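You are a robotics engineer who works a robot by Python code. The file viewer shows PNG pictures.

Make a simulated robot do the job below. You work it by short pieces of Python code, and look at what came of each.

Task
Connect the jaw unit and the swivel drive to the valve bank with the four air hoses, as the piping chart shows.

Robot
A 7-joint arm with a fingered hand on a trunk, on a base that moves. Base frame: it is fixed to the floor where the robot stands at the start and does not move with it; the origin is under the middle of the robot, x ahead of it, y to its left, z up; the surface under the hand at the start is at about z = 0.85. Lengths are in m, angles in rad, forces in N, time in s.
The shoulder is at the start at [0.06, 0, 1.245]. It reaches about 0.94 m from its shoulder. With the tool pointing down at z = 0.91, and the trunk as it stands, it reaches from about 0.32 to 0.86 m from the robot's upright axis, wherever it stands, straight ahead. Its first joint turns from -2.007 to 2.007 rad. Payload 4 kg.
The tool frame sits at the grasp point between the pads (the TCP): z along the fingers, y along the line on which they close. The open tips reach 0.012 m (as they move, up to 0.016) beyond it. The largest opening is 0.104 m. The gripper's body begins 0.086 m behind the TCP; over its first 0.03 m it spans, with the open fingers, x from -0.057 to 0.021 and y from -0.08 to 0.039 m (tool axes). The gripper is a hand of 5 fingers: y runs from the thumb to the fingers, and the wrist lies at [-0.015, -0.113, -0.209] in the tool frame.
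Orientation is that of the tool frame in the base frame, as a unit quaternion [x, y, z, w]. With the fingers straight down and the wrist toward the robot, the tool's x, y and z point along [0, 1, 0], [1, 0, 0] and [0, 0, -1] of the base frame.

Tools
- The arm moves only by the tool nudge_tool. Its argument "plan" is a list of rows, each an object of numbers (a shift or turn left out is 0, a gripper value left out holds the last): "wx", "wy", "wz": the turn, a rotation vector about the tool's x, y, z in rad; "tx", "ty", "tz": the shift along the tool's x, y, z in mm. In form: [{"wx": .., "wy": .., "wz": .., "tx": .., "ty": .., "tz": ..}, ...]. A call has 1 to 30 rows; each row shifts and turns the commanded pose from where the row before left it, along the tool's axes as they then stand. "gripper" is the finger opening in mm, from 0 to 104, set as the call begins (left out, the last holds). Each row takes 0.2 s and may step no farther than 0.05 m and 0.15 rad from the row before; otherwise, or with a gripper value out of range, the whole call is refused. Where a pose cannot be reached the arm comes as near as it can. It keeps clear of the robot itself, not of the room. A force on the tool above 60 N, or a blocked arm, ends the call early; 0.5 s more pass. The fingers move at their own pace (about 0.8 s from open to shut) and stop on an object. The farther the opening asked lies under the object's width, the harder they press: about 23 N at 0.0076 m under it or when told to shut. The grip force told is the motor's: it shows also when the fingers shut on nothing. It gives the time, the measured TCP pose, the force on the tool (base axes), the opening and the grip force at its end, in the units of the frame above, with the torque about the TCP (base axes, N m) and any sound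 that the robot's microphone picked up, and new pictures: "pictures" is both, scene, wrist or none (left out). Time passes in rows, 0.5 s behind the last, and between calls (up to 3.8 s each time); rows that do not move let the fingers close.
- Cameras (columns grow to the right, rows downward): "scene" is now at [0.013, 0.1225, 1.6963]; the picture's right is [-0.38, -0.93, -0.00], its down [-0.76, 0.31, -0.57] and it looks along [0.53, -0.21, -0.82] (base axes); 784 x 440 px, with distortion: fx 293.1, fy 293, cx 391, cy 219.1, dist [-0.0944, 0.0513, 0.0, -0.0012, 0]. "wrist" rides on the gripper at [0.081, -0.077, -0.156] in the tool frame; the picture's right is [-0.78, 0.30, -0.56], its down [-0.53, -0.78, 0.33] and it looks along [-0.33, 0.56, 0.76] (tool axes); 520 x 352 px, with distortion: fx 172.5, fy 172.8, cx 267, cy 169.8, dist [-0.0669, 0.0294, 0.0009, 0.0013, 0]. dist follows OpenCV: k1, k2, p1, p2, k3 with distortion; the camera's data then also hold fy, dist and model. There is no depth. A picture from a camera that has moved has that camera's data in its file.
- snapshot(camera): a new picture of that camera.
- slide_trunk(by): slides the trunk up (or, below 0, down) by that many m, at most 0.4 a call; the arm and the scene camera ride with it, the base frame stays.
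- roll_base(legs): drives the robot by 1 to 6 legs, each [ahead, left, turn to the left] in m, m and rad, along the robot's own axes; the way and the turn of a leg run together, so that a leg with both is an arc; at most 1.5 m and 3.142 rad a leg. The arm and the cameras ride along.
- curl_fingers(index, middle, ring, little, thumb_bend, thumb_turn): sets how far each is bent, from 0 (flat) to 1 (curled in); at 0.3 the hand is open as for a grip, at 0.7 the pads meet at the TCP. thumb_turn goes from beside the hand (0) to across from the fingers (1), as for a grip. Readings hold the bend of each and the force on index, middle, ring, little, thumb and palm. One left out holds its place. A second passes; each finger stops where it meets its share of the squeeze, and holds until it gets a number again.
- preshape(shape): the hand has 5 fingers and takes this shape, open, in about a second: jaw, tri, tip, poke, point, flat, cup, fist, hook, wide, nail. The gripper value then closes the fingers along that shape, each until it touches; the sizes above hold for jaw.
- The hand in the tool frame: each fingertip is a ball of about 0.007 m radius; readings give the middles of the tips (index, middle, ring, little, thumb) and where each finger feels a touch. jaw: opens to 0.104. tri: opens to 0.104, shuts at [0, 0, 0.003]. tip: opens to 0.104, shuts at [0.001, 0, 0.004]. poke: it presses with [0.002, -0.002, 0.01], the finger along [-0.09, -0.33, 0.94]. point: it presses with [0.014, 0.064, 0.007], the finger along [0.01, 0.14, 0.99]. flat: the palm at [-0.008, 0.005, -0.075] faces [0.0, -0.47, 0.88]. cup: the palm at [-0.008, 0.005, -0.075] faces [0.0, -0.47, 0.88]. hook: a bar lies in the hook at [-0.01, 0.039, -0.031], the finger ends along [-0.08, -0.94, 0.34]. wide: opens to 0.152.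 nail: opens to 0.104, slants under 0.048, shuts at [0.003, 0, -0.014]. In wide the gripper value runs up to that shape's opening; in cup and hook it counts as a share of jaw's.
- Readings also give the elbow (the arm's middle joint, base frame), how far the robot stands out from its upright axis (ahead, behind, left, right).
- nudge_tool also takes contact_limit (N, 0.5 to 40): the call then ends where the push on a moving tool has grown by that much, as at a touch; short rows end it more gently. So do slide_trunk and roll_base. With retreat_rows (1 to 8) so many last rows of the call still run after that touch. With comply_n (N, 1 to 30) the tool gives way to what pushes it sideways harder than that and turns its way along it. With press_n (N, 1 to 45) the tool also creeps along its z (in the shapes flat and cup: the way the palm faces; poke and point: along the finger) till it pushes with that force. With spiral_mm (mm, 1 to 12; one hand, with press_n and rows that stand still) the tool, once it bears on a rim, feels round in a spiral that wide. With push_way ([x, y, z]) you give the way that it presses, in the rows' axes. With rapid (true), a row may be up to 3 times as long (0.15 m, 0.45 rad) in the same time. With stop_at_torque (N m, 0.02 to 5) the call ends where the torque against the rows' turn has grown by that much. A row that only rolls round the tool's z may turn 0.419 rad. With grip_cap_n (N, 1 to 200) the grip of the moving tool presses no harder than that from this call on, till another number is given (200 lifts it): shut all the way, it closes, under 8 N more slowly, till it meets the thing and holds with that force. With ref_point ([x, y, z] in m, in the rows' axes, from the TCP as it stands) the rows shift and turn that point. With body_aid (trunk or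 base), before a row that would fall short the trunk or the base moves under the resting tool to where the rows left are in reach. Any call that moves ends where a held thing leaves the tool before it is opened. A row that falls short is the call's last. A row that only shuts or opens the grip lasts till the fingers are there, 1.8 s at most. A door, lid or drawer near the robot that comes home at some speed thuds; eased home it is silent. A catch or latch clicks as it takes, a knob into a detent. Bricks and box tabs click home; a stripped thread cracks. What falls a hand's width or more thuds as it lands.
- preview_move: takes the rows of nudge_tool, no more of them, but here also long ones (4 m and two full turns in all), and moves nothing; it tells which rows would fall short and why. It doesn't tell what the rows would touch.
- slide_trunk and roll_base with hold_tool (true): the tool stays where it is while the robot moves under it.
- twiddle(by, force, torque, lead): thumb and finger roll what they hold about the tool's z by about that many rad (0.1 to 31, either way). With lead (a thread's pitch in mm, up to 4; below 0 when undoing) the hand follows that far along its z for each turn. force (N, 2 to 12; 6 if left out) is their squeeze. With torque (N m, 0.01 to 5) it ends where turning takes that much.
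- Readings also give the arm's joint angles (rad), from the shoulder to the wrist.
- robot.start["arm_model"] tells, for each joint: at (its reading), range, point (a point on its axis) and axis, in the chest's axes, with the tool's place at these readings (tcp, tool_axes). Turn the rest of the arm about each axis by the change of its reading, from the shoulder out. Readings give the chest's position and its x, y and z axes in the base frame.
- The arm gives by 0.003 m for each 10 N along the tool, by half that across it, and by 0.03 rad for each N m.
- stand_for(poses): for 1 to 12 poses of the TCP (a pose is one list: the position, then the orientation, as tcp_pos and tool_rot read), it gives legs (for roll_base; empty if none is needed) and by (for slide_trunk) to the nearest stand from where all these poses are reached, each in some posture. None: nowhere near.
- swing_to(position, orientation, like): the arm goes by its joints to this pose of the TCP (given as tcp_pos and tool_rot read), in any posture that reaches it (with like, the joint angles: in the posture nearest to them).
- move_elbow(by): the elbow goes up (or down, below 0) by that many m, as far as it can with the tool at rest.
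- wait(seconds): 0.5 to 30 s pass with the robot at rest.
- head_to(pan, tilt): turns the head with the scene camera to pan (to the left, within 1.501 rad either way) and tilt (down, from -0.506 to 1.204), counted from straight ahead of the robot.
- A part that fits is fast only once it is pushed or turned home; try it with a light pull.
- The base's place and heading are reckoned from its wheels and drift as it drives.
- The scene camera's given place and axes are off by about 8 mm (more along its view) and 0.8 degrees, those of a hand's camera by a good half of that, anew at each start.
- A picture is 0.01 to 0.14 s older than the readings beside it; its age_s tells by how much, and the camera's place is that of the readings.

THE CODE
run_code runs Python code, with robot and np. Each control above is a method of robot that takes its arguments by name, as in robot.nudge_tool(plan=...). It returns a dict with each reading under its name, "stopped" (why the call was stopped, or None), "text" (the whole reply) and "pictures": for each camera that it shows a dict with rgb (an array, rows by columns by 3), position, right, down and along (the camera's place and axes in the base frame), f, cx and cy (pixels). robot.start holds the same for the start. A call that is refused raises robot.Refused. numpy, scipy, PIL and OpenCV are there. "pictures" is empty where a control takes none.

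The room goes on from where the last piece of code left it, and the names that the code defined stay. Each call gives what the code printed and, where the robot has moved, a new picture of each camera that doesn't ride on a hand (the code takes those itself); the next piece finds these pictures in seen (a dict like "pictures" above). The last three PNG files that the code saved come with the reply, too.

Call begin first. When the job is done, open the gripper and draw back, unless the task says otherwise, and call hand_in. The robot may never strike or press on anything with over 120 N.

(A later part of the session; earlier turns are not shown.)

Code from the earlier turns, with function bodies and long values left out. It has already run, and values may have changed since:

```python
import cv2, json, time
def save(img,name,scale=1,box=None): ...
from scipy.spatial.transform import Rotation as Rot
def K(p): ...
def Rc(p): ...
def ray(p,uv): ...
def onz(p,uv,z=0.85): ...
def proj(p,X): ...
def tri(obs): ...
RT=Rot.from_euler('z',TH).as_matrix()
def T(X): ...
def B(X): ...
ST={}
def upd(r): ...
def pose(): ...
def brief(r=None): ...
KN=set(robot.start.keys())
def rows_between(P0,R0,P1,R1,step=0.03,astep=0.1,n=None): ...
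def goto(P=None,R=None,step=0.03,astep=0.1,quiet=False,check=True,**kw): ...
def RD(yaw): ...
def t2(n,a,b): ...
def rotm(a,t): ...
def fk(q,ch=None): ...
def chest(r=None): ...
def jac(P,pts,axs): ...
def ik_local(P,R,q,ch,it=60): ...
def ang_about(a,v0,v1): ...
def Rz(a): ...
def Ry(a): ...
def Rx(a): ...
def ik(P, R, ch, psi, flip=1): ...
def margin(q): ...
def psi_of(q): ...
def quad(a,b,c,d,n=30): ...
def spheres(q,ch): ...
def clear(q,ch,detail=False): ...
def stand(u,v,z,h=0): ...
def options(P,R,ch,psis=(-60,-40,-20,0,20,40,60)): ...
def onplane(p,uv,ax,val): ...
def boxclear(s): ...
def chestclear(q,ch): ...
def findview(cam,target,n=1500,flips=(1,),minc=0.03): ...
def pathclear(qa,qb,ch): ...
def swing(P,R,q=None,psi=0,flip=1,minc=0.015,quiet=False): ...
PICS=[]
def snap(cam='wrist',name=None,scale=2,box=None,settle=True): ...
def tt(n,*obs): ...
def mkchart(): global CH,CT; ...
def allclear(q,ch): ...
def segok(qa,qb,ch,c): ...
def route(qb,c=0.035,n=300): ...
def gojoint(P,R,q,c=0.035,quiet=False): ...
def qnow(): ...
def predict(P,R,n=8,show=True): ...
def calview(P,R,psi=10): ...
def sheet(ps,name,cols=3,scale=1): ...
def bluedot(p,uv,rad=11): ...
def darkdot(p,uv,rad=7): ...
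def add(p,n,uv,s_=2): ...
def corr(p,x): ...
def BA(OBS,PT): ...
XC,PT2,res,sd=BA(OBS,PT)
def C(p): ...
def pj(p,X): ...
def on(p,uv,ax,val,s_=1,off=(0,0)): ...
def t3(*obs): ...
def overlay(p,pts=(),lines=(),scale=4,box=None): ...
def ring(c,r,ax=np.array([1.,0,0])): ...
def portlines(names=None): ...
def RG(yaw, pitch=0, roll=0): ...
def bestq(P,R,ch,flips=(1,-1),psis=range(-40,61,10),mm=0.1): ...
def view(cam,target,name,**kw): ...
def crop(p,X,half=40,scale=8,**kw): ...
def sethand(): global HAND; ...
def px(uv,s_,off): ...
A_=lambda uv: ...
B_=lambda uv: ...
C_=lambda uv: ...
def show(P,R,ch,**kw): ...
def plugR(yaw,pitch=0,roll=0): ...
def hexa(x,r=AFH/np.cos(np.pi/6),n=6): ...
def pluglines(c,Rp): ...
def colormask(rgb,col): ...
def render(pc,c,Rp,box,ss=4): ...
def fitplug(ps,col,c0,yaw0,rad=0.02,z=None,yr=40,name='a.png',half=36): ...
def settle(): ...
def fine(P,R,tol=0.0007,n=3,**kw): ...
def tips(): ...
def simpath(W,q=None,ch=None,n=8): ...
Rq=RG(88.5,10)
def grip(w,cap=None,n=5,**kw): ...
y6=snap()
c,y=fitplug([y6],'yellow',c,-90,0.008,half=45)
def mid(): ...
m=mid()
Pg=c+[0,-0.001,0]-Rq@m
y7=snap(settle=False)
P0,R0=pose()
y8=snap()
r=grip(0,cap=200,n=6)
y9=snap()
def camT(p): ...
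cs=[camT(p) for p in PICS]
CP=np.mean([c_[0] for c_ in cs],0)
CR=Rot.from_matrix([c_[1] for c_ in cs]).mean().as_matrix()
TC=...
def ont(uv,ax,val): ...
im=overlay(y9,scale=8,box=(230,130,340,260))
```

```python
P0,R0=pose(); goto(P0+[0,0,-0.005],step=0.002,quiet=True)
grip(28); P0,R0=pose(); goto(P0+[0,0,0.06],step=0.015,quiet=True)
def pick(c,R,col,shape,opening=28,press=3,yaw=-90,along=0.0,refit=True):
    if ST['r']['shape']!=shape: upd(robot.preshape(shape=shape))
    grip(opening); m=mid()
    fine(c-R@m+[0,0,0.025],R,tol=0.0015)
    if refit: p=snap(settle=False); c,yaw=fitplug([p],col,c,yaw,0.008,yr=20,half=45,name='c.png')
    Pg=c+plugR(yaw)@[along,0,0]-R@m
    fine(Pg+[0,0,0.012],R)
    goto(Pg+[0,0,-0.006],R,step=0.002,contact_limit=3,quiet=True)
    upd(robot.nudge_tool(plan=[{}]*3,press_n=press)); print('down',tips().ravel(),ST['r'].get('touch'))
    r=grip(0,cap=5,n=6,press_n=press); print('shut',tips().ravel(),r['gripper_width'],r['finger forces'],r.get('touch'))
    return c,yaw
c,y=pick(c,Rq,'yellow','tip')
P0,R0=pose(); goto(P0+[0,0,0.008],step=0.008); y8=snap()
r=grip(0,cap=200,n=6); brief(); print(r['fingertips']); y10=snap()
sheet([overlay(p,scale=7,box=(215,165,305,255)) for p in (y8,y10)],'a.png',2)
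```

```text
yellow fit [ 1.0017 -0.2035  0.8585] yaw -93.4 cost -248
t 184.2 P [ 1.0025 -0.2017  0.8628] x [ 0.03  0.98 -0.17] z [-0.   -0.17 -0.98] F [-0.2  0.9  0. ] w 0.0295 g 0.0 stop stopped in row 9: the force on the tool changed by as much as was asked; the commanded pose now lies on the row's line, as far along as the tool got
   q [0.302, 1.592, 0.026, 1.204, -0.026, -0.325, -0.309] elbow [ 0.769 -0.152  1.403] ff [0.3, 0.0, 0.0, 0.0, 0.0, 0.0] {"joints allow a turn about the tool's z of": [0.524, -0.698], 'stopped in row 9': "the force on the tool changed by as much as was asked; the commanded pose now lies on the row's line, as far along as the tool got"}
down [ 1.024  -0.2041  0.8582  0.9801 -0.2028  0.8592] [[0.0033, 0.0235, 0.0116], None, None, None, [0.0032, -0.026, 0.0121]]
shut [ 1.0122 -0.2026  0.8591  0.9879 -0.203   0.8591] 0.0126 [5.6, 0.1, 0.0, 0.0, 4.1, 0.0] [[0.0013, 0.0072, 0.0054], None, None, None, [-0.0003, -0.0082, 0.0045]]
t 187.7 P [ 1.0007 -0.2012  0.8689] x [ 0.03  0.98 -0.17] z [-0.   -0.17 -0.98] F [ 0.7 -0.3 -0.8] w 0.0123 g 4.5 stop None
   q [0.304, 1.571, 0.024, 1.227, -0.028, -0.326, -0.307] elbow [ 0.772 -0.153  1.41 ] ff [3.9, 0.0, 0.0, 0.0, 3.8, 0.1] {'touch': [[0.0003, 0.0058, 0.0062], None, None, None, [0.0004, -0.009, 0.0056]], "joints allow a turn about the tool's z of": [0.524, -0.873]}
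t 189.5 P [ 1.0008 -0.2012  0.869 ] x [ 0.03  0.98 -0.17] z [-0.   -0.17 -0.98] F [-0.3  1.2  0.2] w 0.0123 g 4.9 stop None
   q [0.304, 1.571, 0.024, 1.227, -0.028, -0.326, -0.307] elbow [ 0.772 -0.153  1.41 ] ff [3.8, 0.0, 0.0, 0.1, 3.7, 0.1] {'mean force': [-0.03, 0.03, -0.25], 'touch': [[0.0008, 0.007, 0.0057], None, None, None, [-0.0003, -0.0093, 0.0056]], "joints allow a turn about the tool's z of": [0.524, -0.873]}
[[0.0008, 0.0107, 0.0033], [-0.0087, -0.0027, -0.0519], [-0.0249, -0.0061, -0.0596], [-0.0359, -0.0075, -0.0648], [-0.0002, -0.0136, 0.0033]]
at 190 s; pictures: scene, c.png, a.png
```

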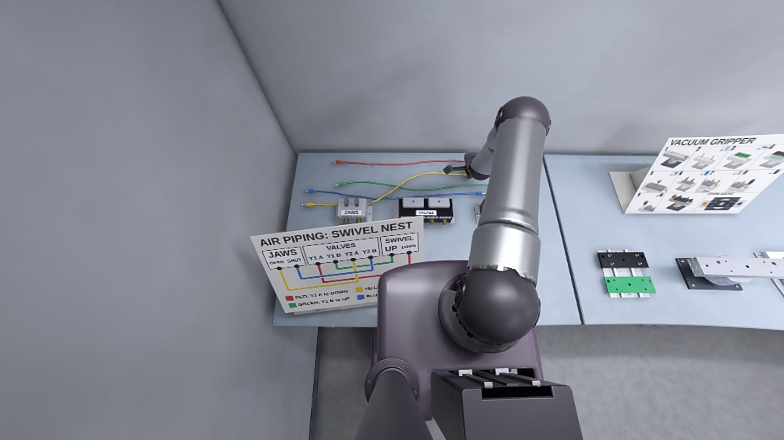

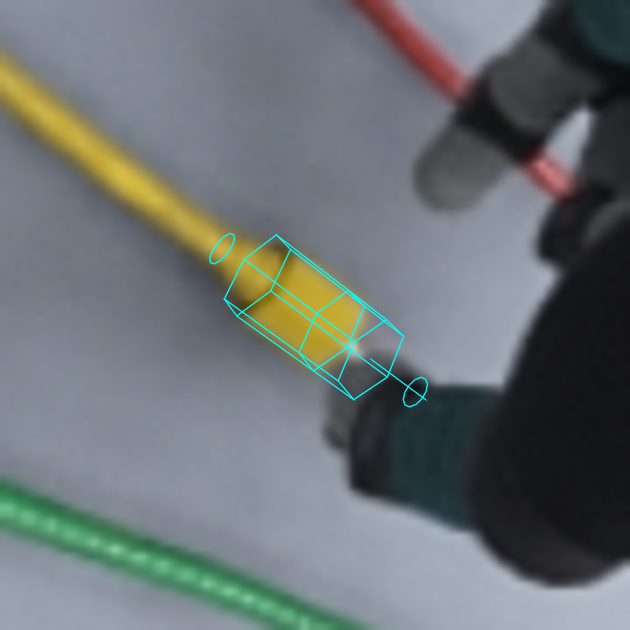

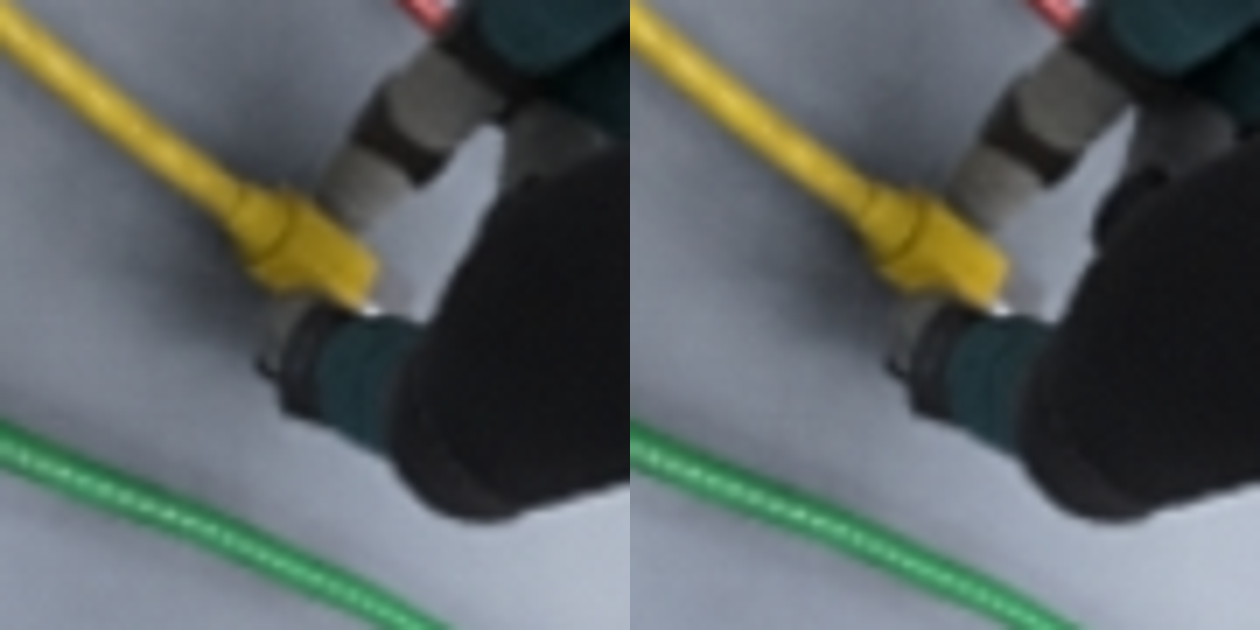

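```python
P0,R0=pose(); goto(P0+[0,0,-0.005],step=0.002,quiet=True)
grip(28); P0,R0=pose(); goto(P0+[0,0,0.05],step=0.015,quiet=True)
c,y=pick(c,Rq,'yellow','nail',yaw=y)
def firm(h=0.008):
    P0,R0=pose(); goto(P0+[0,0,h],step=0.008,quiet=True)
    r=grip(0,cap=200,n=6); print('firm',r['grasp_force'],r['finger forces'],r.get('touch'),r['fingertips'][0],r['fingertips'][4]); sethand()
    HAND0_=None
firm()
for pit in (30,55):
    print(pit);Rl=RG(90,pit)
    simpath([((1.0,-0.18,0.95),RG(90,20)),((0.99,-0.1,1.15),Rl),((0.98,0.05,1.35),Rl),((0.95,0.2,1.55),Rl),((1.0,0.02,1.55),Rl),((1.0,-0.15,1.35),Rl),((0.9,-0.3,1.1),RG(110,25)),((0.68,-0.3,0.95),RG(130,10)),((0.68,-0.3,0.85),RG(130,10))])
```

```text
yellow fit [ 0.9995 -0.204   0.8585] yaw -93.1 cost -287
t 207.4 P [ 1.0003 -0.2084  0.8447] x [ 0.03  0.98 -0.17] z [-0.01 -0.17 -0.99] F [-0.1  0.8  0.8] w 0.0278 g 0.0 stop stopped in row 9: the force on the tool changed by as much as was asked; the commanded pose now lies on the row's line, as far along as the tool got
   q [0.318, 1.641, 0.028, 1.15, -0.052, -0.316, -0.298] elbow [ 0.769 -0.157  1.383] ff [0.1, 0.0, 0.0, 0.0, 0.0, 0.0] {"joints allow a turn about the tool's z of": [0.524, -0.524], 'stopped in row 9': "the force on the tool changed by as much as was asked; the commanded pose now lies on the row's line, as far along as the tool got"}
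down [ 1.0205 -0.2053  0.8584  0.9772 -0.2042  0.8587] [[0.0058, 0.0169, -0.0078], None, None, None, None]
shut [ 1.0104 -0.2044  0.8578  0.9839 -0.2035  0.8582] 0.0105 [6.7, 0.1, 0.0, 0.0, 6.8, 0.0] [[0.0036, 0.0069, -0.0127], None, None, None, [0.0019, -0.0094, -0.0126]]
firm 22.9 [18.9, 0.1, 0.0, 0.1, 17.9, 0.0] [[0.0039, 0.006, -0.0097], None, None, None, [0.0024, -0.0087, -0.012]] [0.004, 0.0106, -0.0128] [0.0026, -0.0139, -0.0151]
30
[ 1.   -0.18  0.95] clear 0.093 chest 0.102 margin 1.12 |q6|min 0.34 [ 0.01  1.37 -0.21  1.46  0.25 -0.36 -0.36] psi -14 (18, 28)
[ 0.99 -0.1   1.15] clear 0.094 chest 0.148 margin 0.89 |q6|min 0.04 [-0.64  1.02 -0.73  1.76  0.64 -0.04 -0.45] psi -35 (23, 28)
[0.98 0.05 1.35] clear 0.104 chest 0.173 margin 0.72 |q6|min 0.04 [-1.23  0.98 -1.37  1.6   0.56  0.65 -0.19] psi -58 (0, 28)
[0.95 0.2  1.55] clear 0.117 chest 0.177 margin 0.62 |q6|min 0.73 [-1.28  0.92 -1.56  0.97  0.43  1.33  0.02] psi -70 (0, 24)
[1.   0.02 1.55] clear 0.093 chest 0.191 margin 0.68 |q6|min 1.07 [-1.09  0.77 -1.51  1.19  0.45  1.07 -0.29] psi -58 (0, 28)
[ 1.   -0.15  1.35] clear 0.093 chest 0.213 margin 0.87 |q6|min 0.39 [-0.75  0.74 -1.13  1.68  0.65  0.39 -0.68] psi -39 (0, 28)
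[ 0.9 -0.3  1.1] clear 0.107 chest 0.165 margin 0.72 |q6|min 0.05 [ 1.03  1.    0.52  1.88 -0.09 -0.3  -1.26] psi 26 (24, 29)
[ 0.68 -0.3   0.95] clear 0.205 chest 0.073 margin 0.10 |q6|min 0.03 [ 1.85  1.55  0.71  1.85 -0.77  0.24 -1.63] psi 54 (24, 29)
[ 0.68 -0.3   0.85] clear 0.243 chest 0.023 margin 0.10 |q6|min 0.24 [ 1.85  1.83  0.68  1.61 -0.83  0.26 -1.76] psi 61 (24, 29)
55
[ 1.   -0.18  0.95] clear 0.093 chest 0.102 margin 1.12 |q6|min 0.34 [ 0.01  1.37 -0.21  1.46  0.25 -0.36 -0.36] psi -14 (18, 28)
[ 0.99 -0.1   1.15] clear 0.094 chest 0.030 margin 0.88 |q6|min 0.05 [-1.08  1.67 -1.3   1.67  0.99  0.29 -0.39] psi -84 (15, 28)
[0.98 0.05 1.35] clear 0.104 chest 0.037 margin 0.65 |q6|min 0.36 [-1.3   1.48 -1.69  1.52  0.74  0.84 -0.31] psi -92 (13, 28)
[0.95 0.2  1.55] clear 0.099 chest 0.083 margin 0.56 |q6|min 0.91 [-1.25  1.23 -1.91  0.87  0.56  1.45 -0.21] psi -99 (3, 23)
[1.   0.02 1.55] clear 0.093 chest 0.128 margin 0.61 |q6|min 1.06 [-1.14  1.15 -1.85  1.22  0.6   1.06 -0.49] psi -89 (2, 28)
[ 1.   -0.15  1.35] clear 0.093 chest 0.126 margin 0.74 |q6|min 0.37 [-1.    1.21 -1.48  1.71  0.83  0.37 -0.73] psi -71 (4, 28)
[ 0.9 -0.3  1.1] clear 0.107 chest 0.160 margin 0.68 |q6|min 0.01 [ 0.84  0.93  0.3   1.88 -0.44 -0.35 -0.76] psi 14 (24, 29)
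[ 0.68 -0.3   0.95] clear 0.205 chest 0.034 margin -0.06 |q6|min 0.12 [ 2.01  1.71  0.87  1.85 -1.28  0.43 -1.28] psi 70 (24, 29)
[ 0.68 -0.3   0.85] clear 0.243 chest -0.008 margin -0.05 |q6|min 0.42 [ 2.    1.96  0.82  1.61 -1.28  0.43 -1.48] psi 76 (24, 29)
at 213 s; pictures: scene, c.png
```

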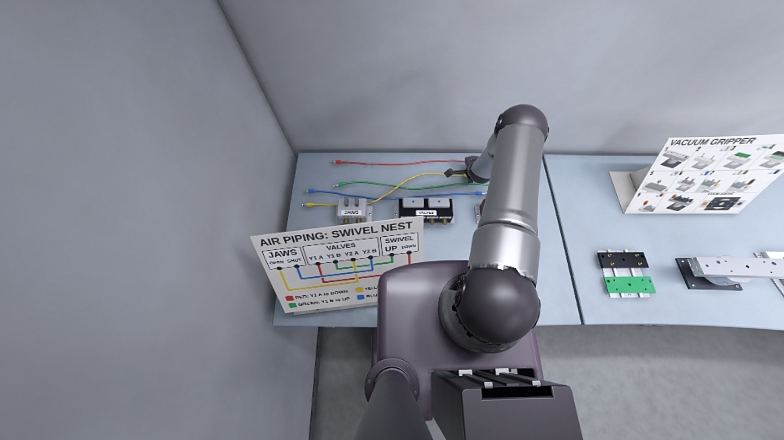

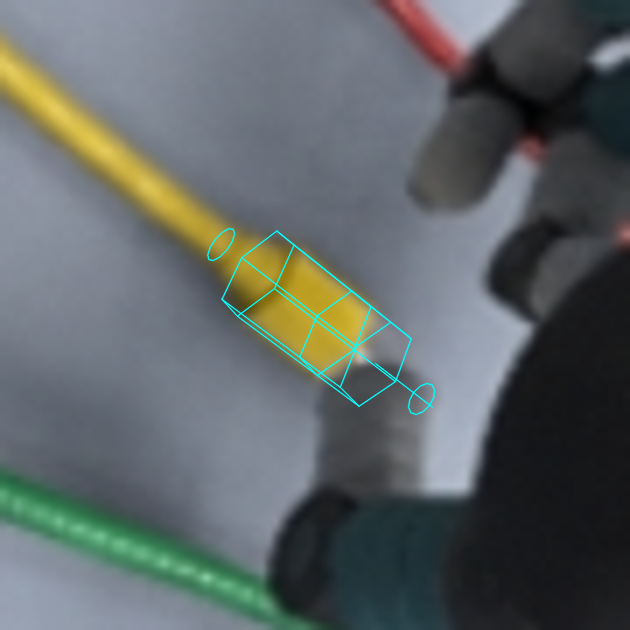

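```python
def go(P,R,step=0.02,astep=0.06,minc=0.02,**kw):
    c_,m_=predict(P,R,show=False)
    assert c_>minc and m_>0.0,('predict',c_,m_)
    r=goto(P,R,step=step,astep=astep,quiet=True,**kw); q=qnow(); P1,R1=pose()
    print('P',P1,'err %.4f %.3f'%(np.linalg.norm(P1-P),np.linalg.norm(Rot.from_matrix(R1.T@R).as_rotvec())),'q',q.round(2),'psi %.0f'%np.degrees(psi_of(q)),'clr %.3f'%clear(q,chest()),'F',T(r['ft_force']).round(1),'g',r['grasp_force'],r['gripper_width'],r['stopped'] or '',[k for k in r if k not in KN and k not in('touch','mean force',"joints allow a turn about the tool's z of")])
    return r
def scn(name='b.png',box=(250,60,600,300),scale=4):
    p=robot.snapshot(camera='scene')['pictures']['scene']; save(p['rgb'],name,scale,box); return p
Rl=RG(90,10)
go(np.array((1.0,-0.19,0.95)),Rl); go(np.array((1.0,-0.15,1.10)),Rl); y11=snap('wrist','a.png'); scn()
```

```text
P [ 0.9998 -0.1894  0.9502] err 0.0007 0.003 q [ 0.28  1.34  0.02  1.44 -0.04 -0.31 -0.3 ] psi 1 clr 0.094 F [0.3 0.6 0.1] g 23.6 0.0059  []
P [ 1.0004 -0.1504  1.101 ] err 0.0012 0.001 q [ 0.15  0.94 -0.04  1.69  0.05 -0.15 -0.27] psi -2 clr 0.094 F [-0.1  0.2 -0.4] g 23.6 0.0064  []
at 218 s; pictures: scene, a.png, b.png
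```

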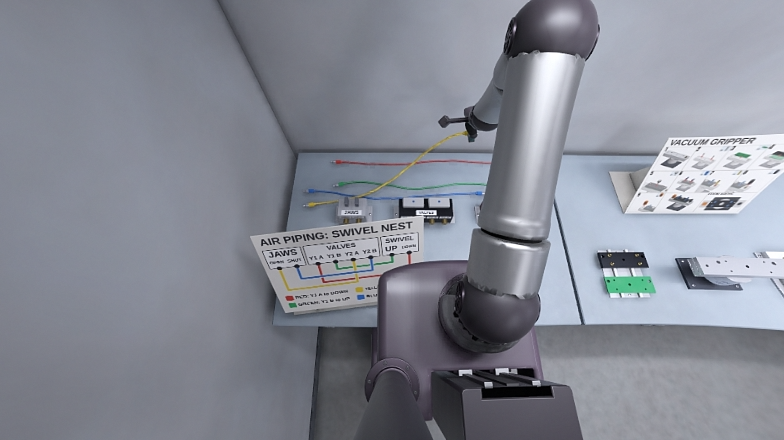

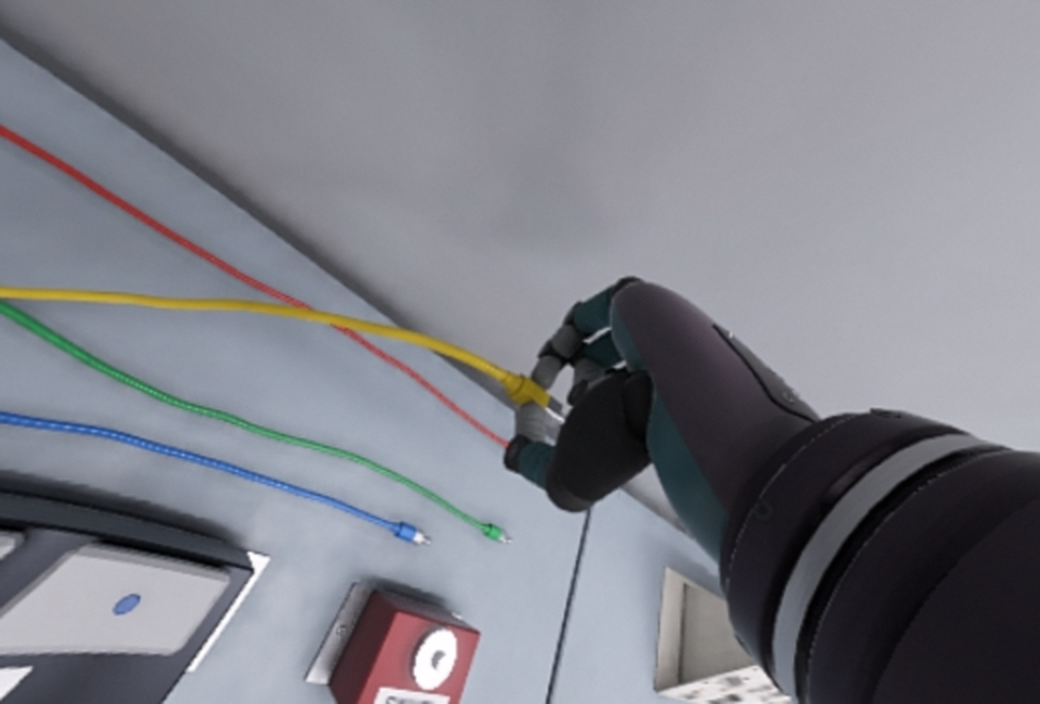

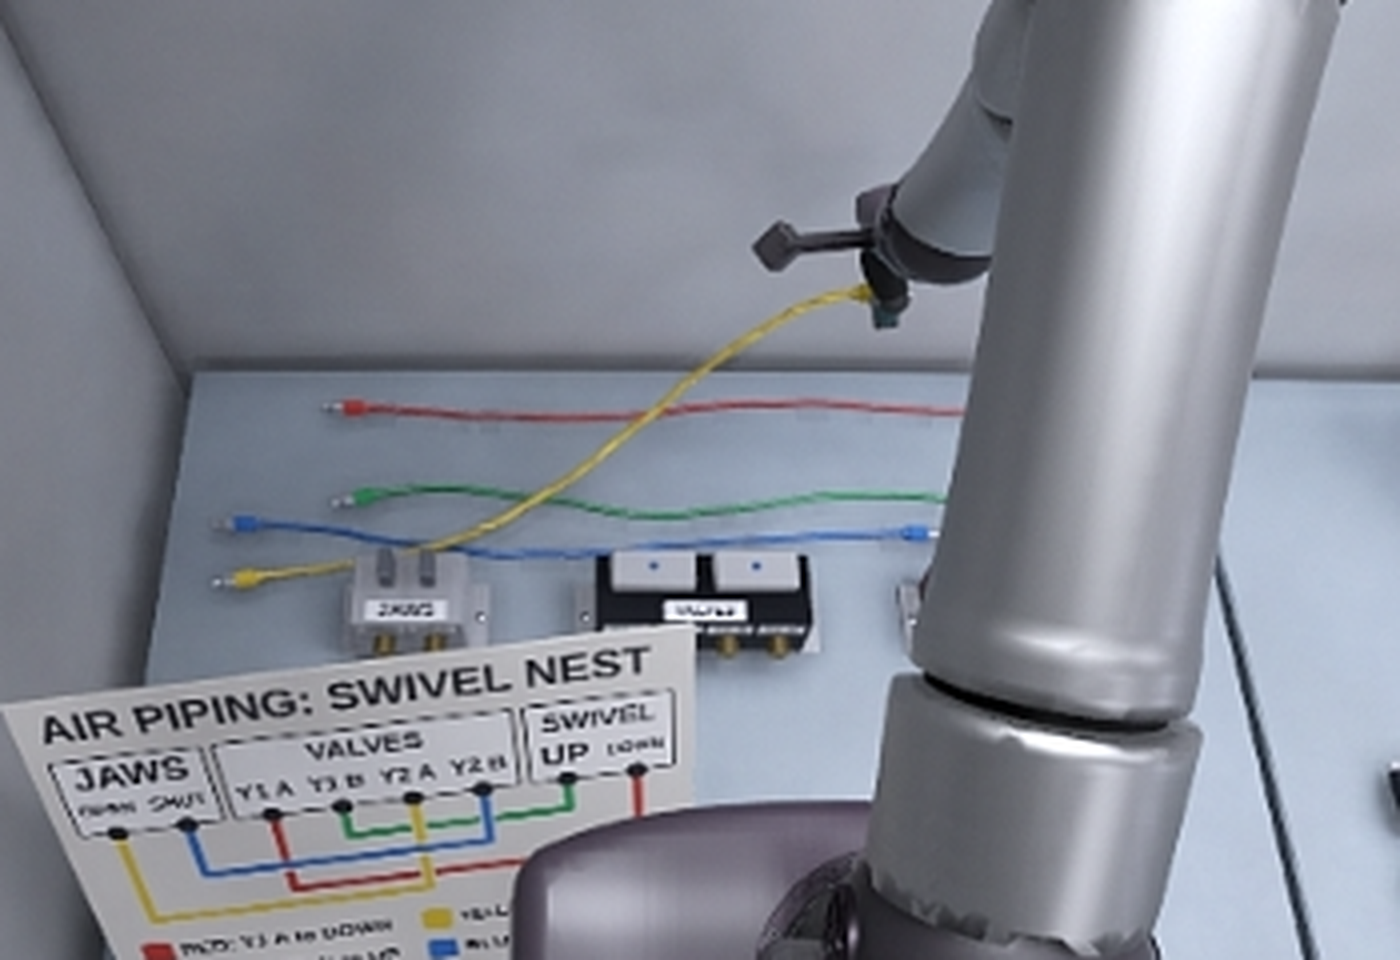

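```python
go(np.array((1.0,-0.05,1.27)),RG(90,15)); go(np.array((0.99,0.06,1.42)),RG(90,25)); scn('a.png',(230,0,600,260))
go(np.array((0.99,0.10,1.50)),RG(90,30)); y11=snap('wrist','c.png'); scn('b.png',(230,0,600,260))
```

```text
P [ 1.0003 -0.0514  1.2704] err 0.0015 0.006 q [-0.51  0.64 -0.58  1.72  0.17  0.24 -0.09] psi -19 clr 0.092 F [ 0.3 -0.4 -0.7] g 22.6 0.0064  []
P [0.9897 0.0601 1.4184] err 0.0016 0.005 q [-1.05  0.61 -1.    1.47 -0.04  0.74  0.18] psi -32 clr 0.103 F [-0.2 -0.7  0.1] g 10.0 0.0066  []
P [0.9888 0.1006 1.5009] err 0.0016 0.005 q [-1.1   0.62 -1.04  1.23 -0.08  1.    0.16] psi -35 clr 0.105 F [-0.8 -0.4  0.1] g 10.4 0.0065  []
at 227 s; pictures: scene, a.png, c.png, b.png
```

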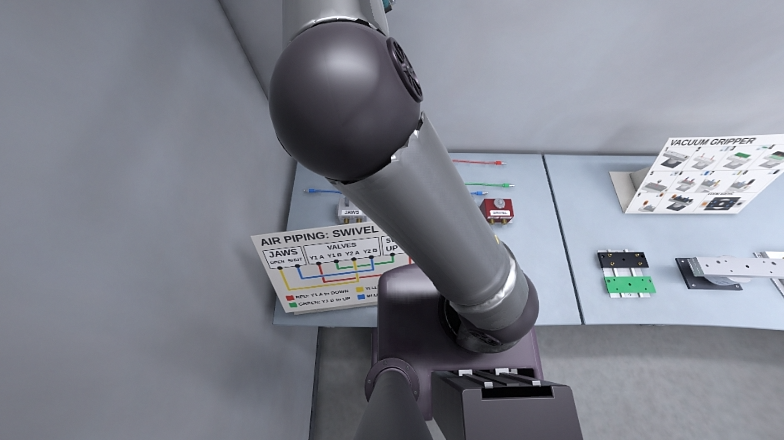

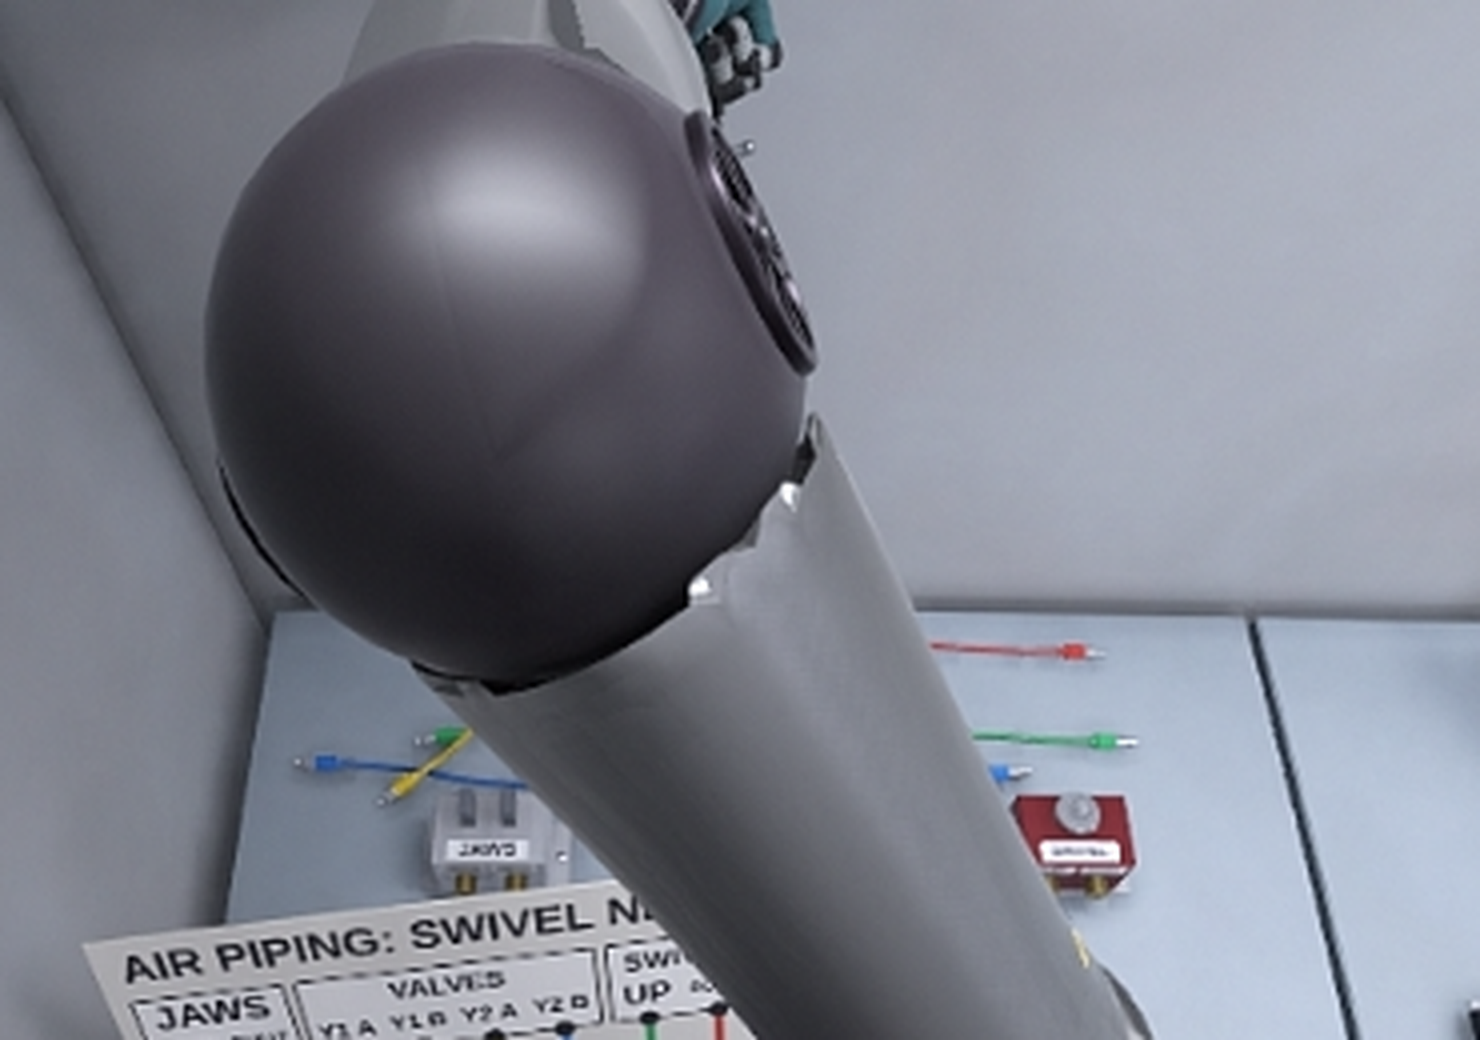

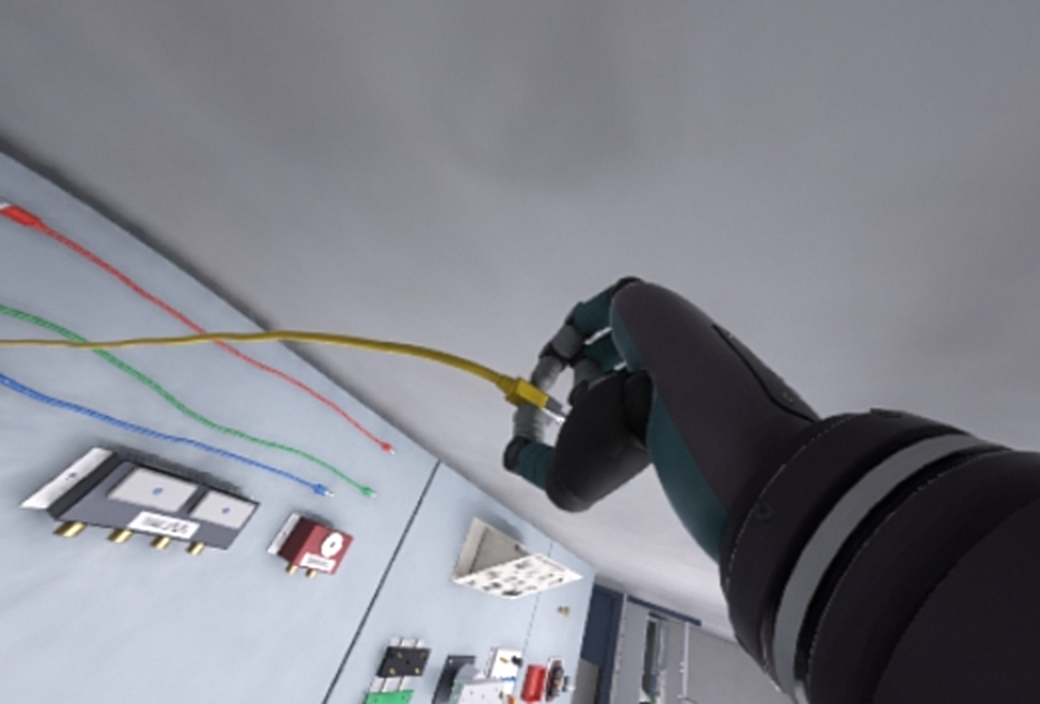

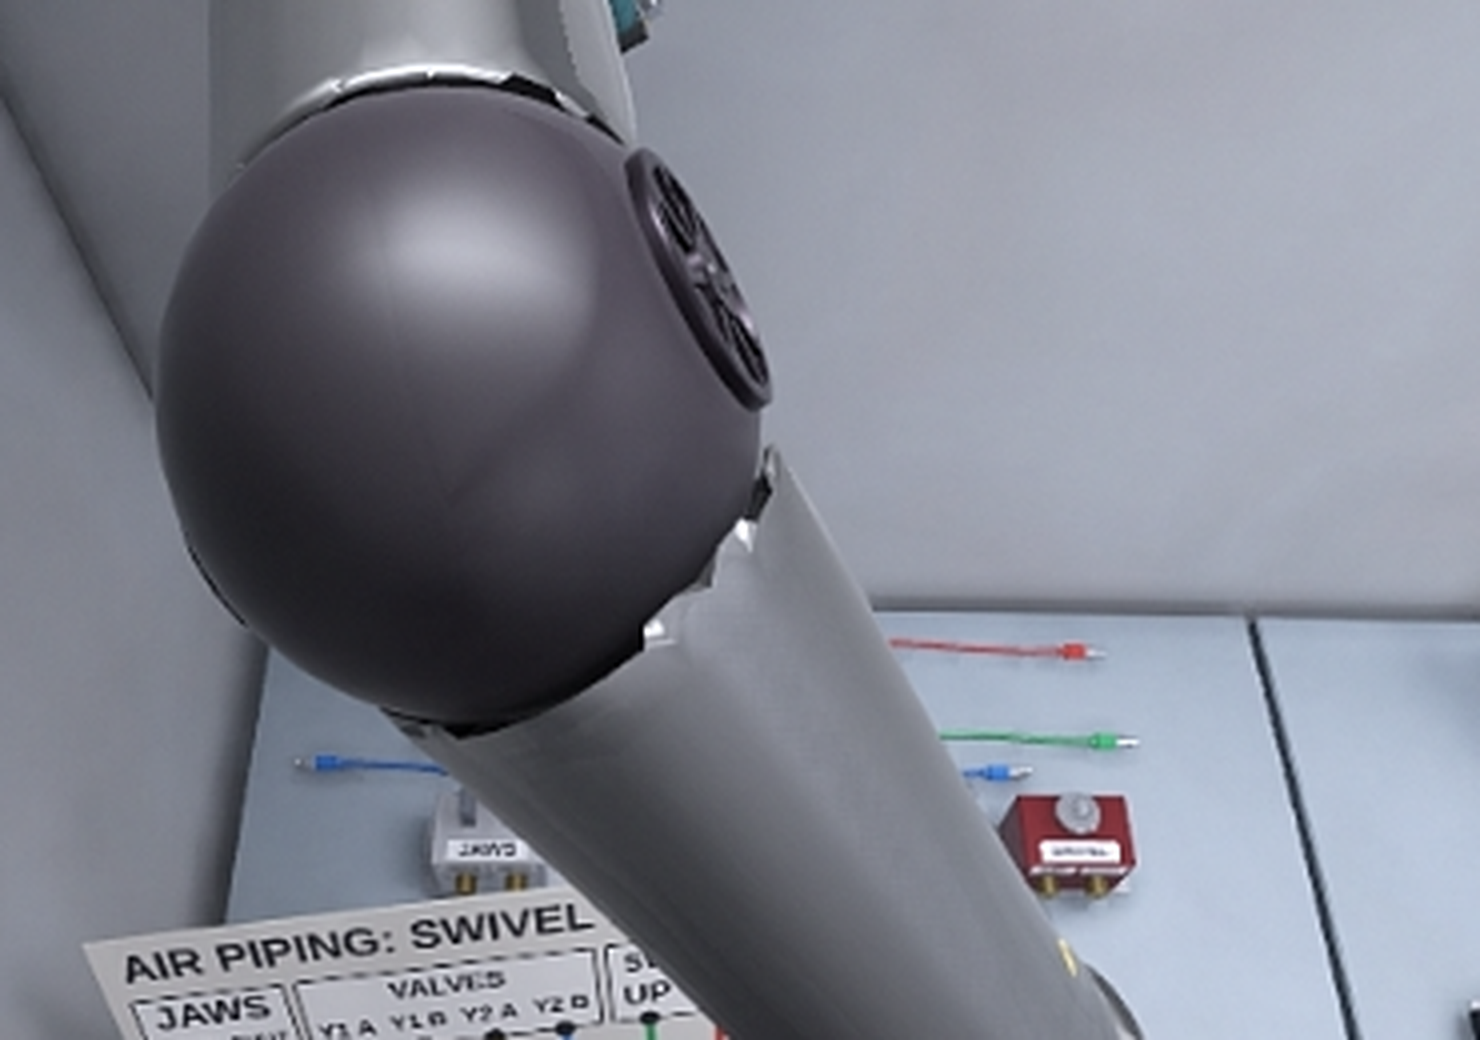

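```python
print(ST['r']['touch'],ST['r']['finger forces'])
go(np.array((1.0,0.05,1.53)),RG(90,25),step=0.012)
go(np.array((1.01,-0.12,1.53)),RG(90,10),step=0.012); upd(robot.wait(seconds=2)); y11=snap('wrist','a.png'); print(ST['r']['touch'],ST['r']['finger forces']); scn('b.png',(230,0,600,260))
```

```text
[[0.0003, 0.0036, -0.0093], None, None, None, [0.0038, -0.0106, -0.0125]] [10.6, 0.0, 0.0, 0.0, 9.6, 0.1]
P [1.0026 0.0484 1.5304] err 0.0031 0.004 q [-0.96  0.54 -1.    1.2  -0.02  1.    0.05] psi -31 clr 0.092 F [ 0.   0.  -1.3] g 9.6 0.0068  []
P [ 1.0071 -0.1218  1.53  ] err 0.0034 0.002 q [-0.44  0.4  -0.82  1.26  0.36  0.93 -0.4 ] psi -21 clr 0.086 F [-0.3 -0.4 -0.9] g 10.7 0.0068  []
[[0.0005, 0.004, -0.0091], None, None, None, [0.0032, -0.0101, -0.011]] [11.0, 0.0, 0.1, 0.0, 10.5, 0.0]
at 237 s; pictures: scene, a.png, b.png
```

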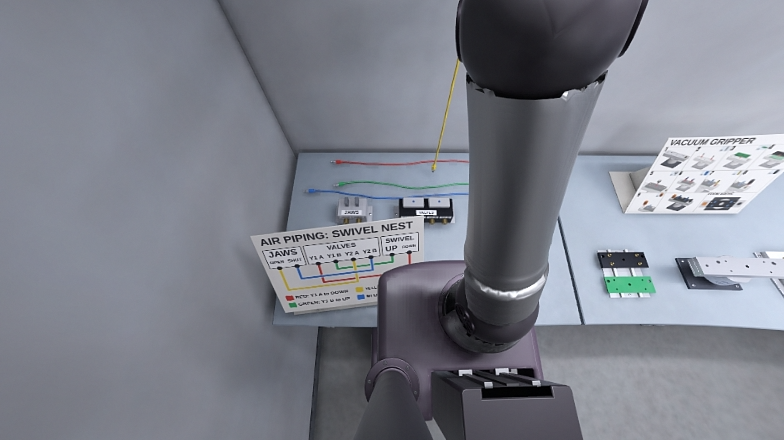

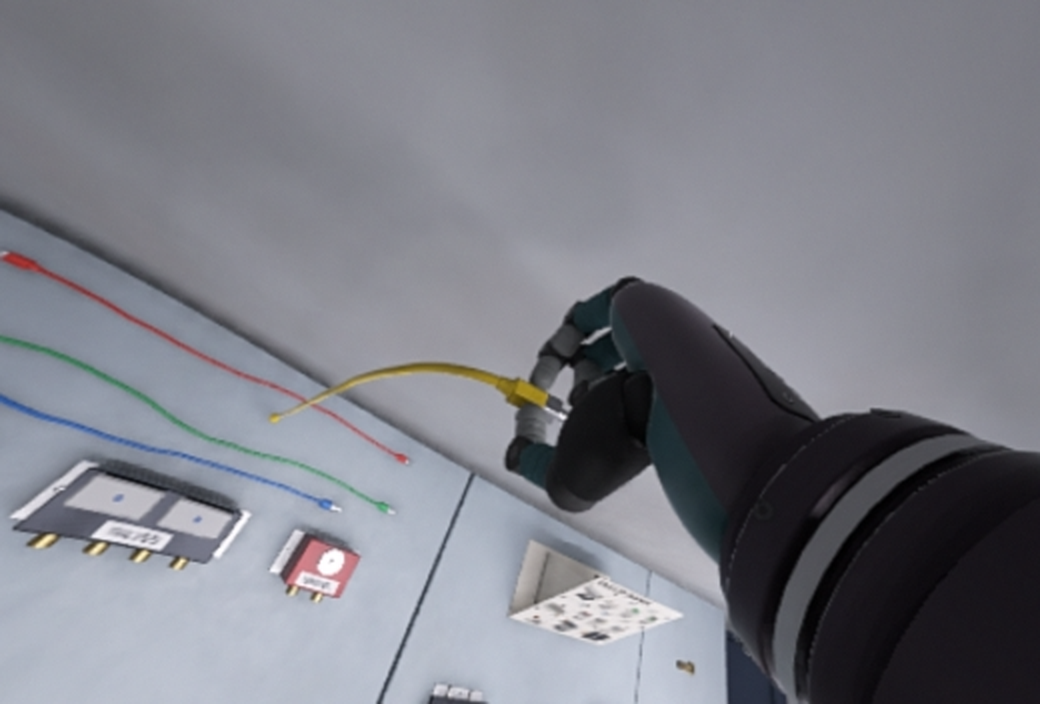

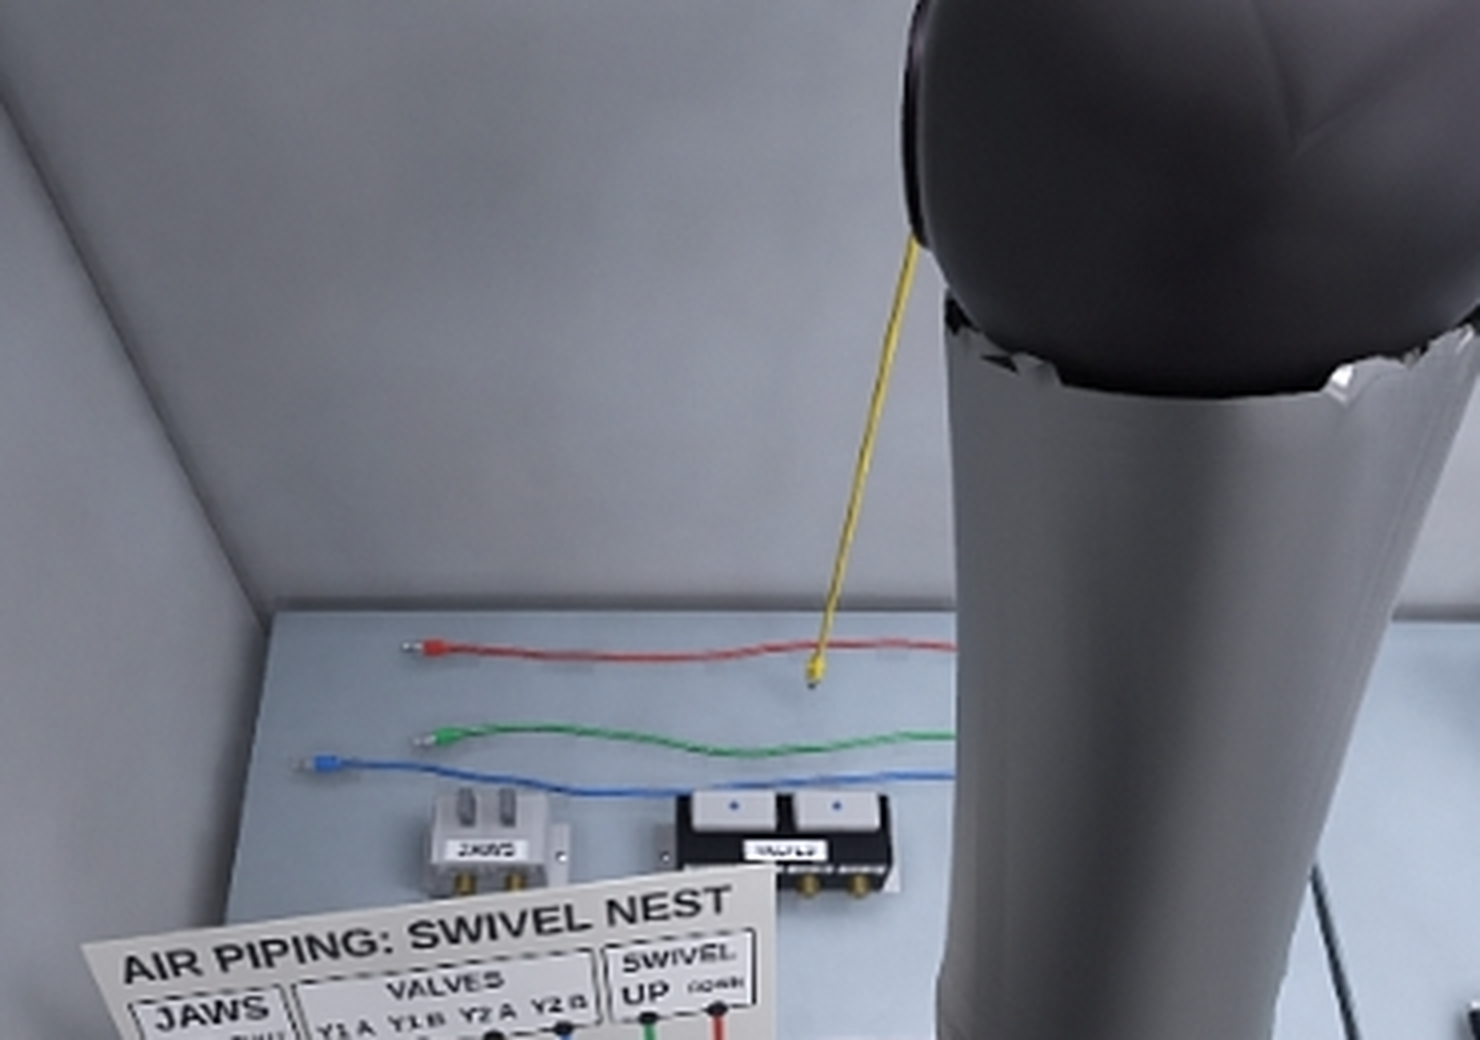

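```python
ps=seen['scene']
uv1=bluedot(dict(rgb=ps['rgb'][:352,:520]),(413,201),4);uv2=bluedot(dict(rgb=ps['rgb'][:352,:520]),(439,201),4)
print(uv1,uv2,proj(ps,B(PT2['d1'])),proj(ps,B(PT2['d2'])))
SOFF=(uv1+uv2)/2-(proj(ps,B(PT2['d1']))[0]+proj(ps,B(PT2['d2']))[0])/2; print(SOFF)
def son(p,uv,z=0.858,s_=1,off=(0,0)): return onplane(p,px(uv,s_,off)-SOFF,2,z)
X,e=tri([(ps,px((815,668),4,(230,0))-SOFF),(C(y11),px((275,418),2,(0,0)))]); print(T(X),e)
for uv in [(760,752),(830,746),(700,657),(815,645),(600,657),(650,742)]: print(son(ps,uv,0.854,4,(230,0)))
```

```text
[413.0319 200.9787] [438.6443 201.    ] [[414.3589 204.2557]] [[440.0278 204.543 ]]
[-1.3553 -3.41  ]
[ 1.0138 -0.0609  0.8952] [array([-0.3136, -0.0529]), array([0.2751, 0.2231])]
[ 0.9434 -0.0101  0.854 ]
[ 0.9508 -0.0787  0.854 ]
[1.0529 0.0465 0.854 ]
[ 1.0688 -0.0709  0.854 ]
[1.0521 0.1474 0.854 ]
[0.9537 0.0967 0.854 ]
at 237 s; pictures: none, as the robot has not moved
```

```python
go(np.array((1.0,-0.02,1.53)),RG(90,10),step=0.008); upd(robot.wait(seconds=1.5))
go(np.array((1.0,-0.04,1.50)),RG(90,10),step=0.008)
go(np.array((1.0,-0.13,1.42)),RG(90,10),step=0.012)
go(np.array((1.0,-0.25,1.27)),RG(90,10),step=0.015); snap('wrist','a.png'); scn()
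simpath([((0.92,-0.31,1.15),RG(90,10)),((0.78,-0.33,1.02),RG(90,10)),((0.66,-0.37,0.92),RG(90,10)),((0.65,-0.38,0.85),RG(90,10))])
```

```text
P [ 1.0003 -0.0187  1.5289] err 0.0018 0.003 q [-0.73  0.4  -0.89  1.29  0.22  0.93 -0.14] psi -22 clr 0.093 F [-0.3  0.1 -0.1] g 10.4 0.0068  []
P [ 1.0013 -0.0407  1.4996] err 0.0015 0.002 q [-0.68  0.39 -0.87  1.37  0.24  0.84 -0.2 ] psi -21 clr 0.092 F [-0.8  0.9 -0.6] g 10.2 0.0068  []
P [ 0.9997 -0.1274  1.418 ] err 0.0033 0.010 q [-0.4   0.43 -0.73  1.54  0.42  0.63 -0.48] psi -18 clr 0.094 F [0.5 0.3 0.2] g 10.1 0.0068  []
P [ 1.0014 -0.2511  1.2726] err 0.0031 0.009 q [ 0.17  0.64 -0.31  1.59  0.84  0.36 -1.12] psi -11 clr 0.091 F [ 0.2 -0.3 -0.1] g 9.8 0.0068  []
[ 0.92 -0.31  1.15] clear 0.102 chest 0.195 margin 0.88 |q6|min 0.02 [ 0.98  0.87  0.51  1.78  0.99 -0.08 -1.81] psi 22 (24, 28)
[ 0.78 -0.33  1.02] clear 0.191 chest 0.104 margin 0.38 |q6|min 0.16 [ 1.57  1.36  0.78  1.96  0.35 -0.38 -1.87] psi 51 (24, 28)
[ 0.66 -0.37  0.92] clear 0.218 chest 0.055 margin 0.01 |q6|min 0.23 [ 1.94  1.63  0.66  1.84  0.01 -0.23 -2.  ] psi 55 (24, 28)
[ 0.65 -0.38  0.85] clear 0.244 chest 0.017 margin -0.02 |q6|min 0.16 [ 1.97  1.82  0.64  1.64 -0.09 -0.16 -2.05] psi 59 (24, 28)
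at 250 s; pictures: scene, a.png, b.png
```

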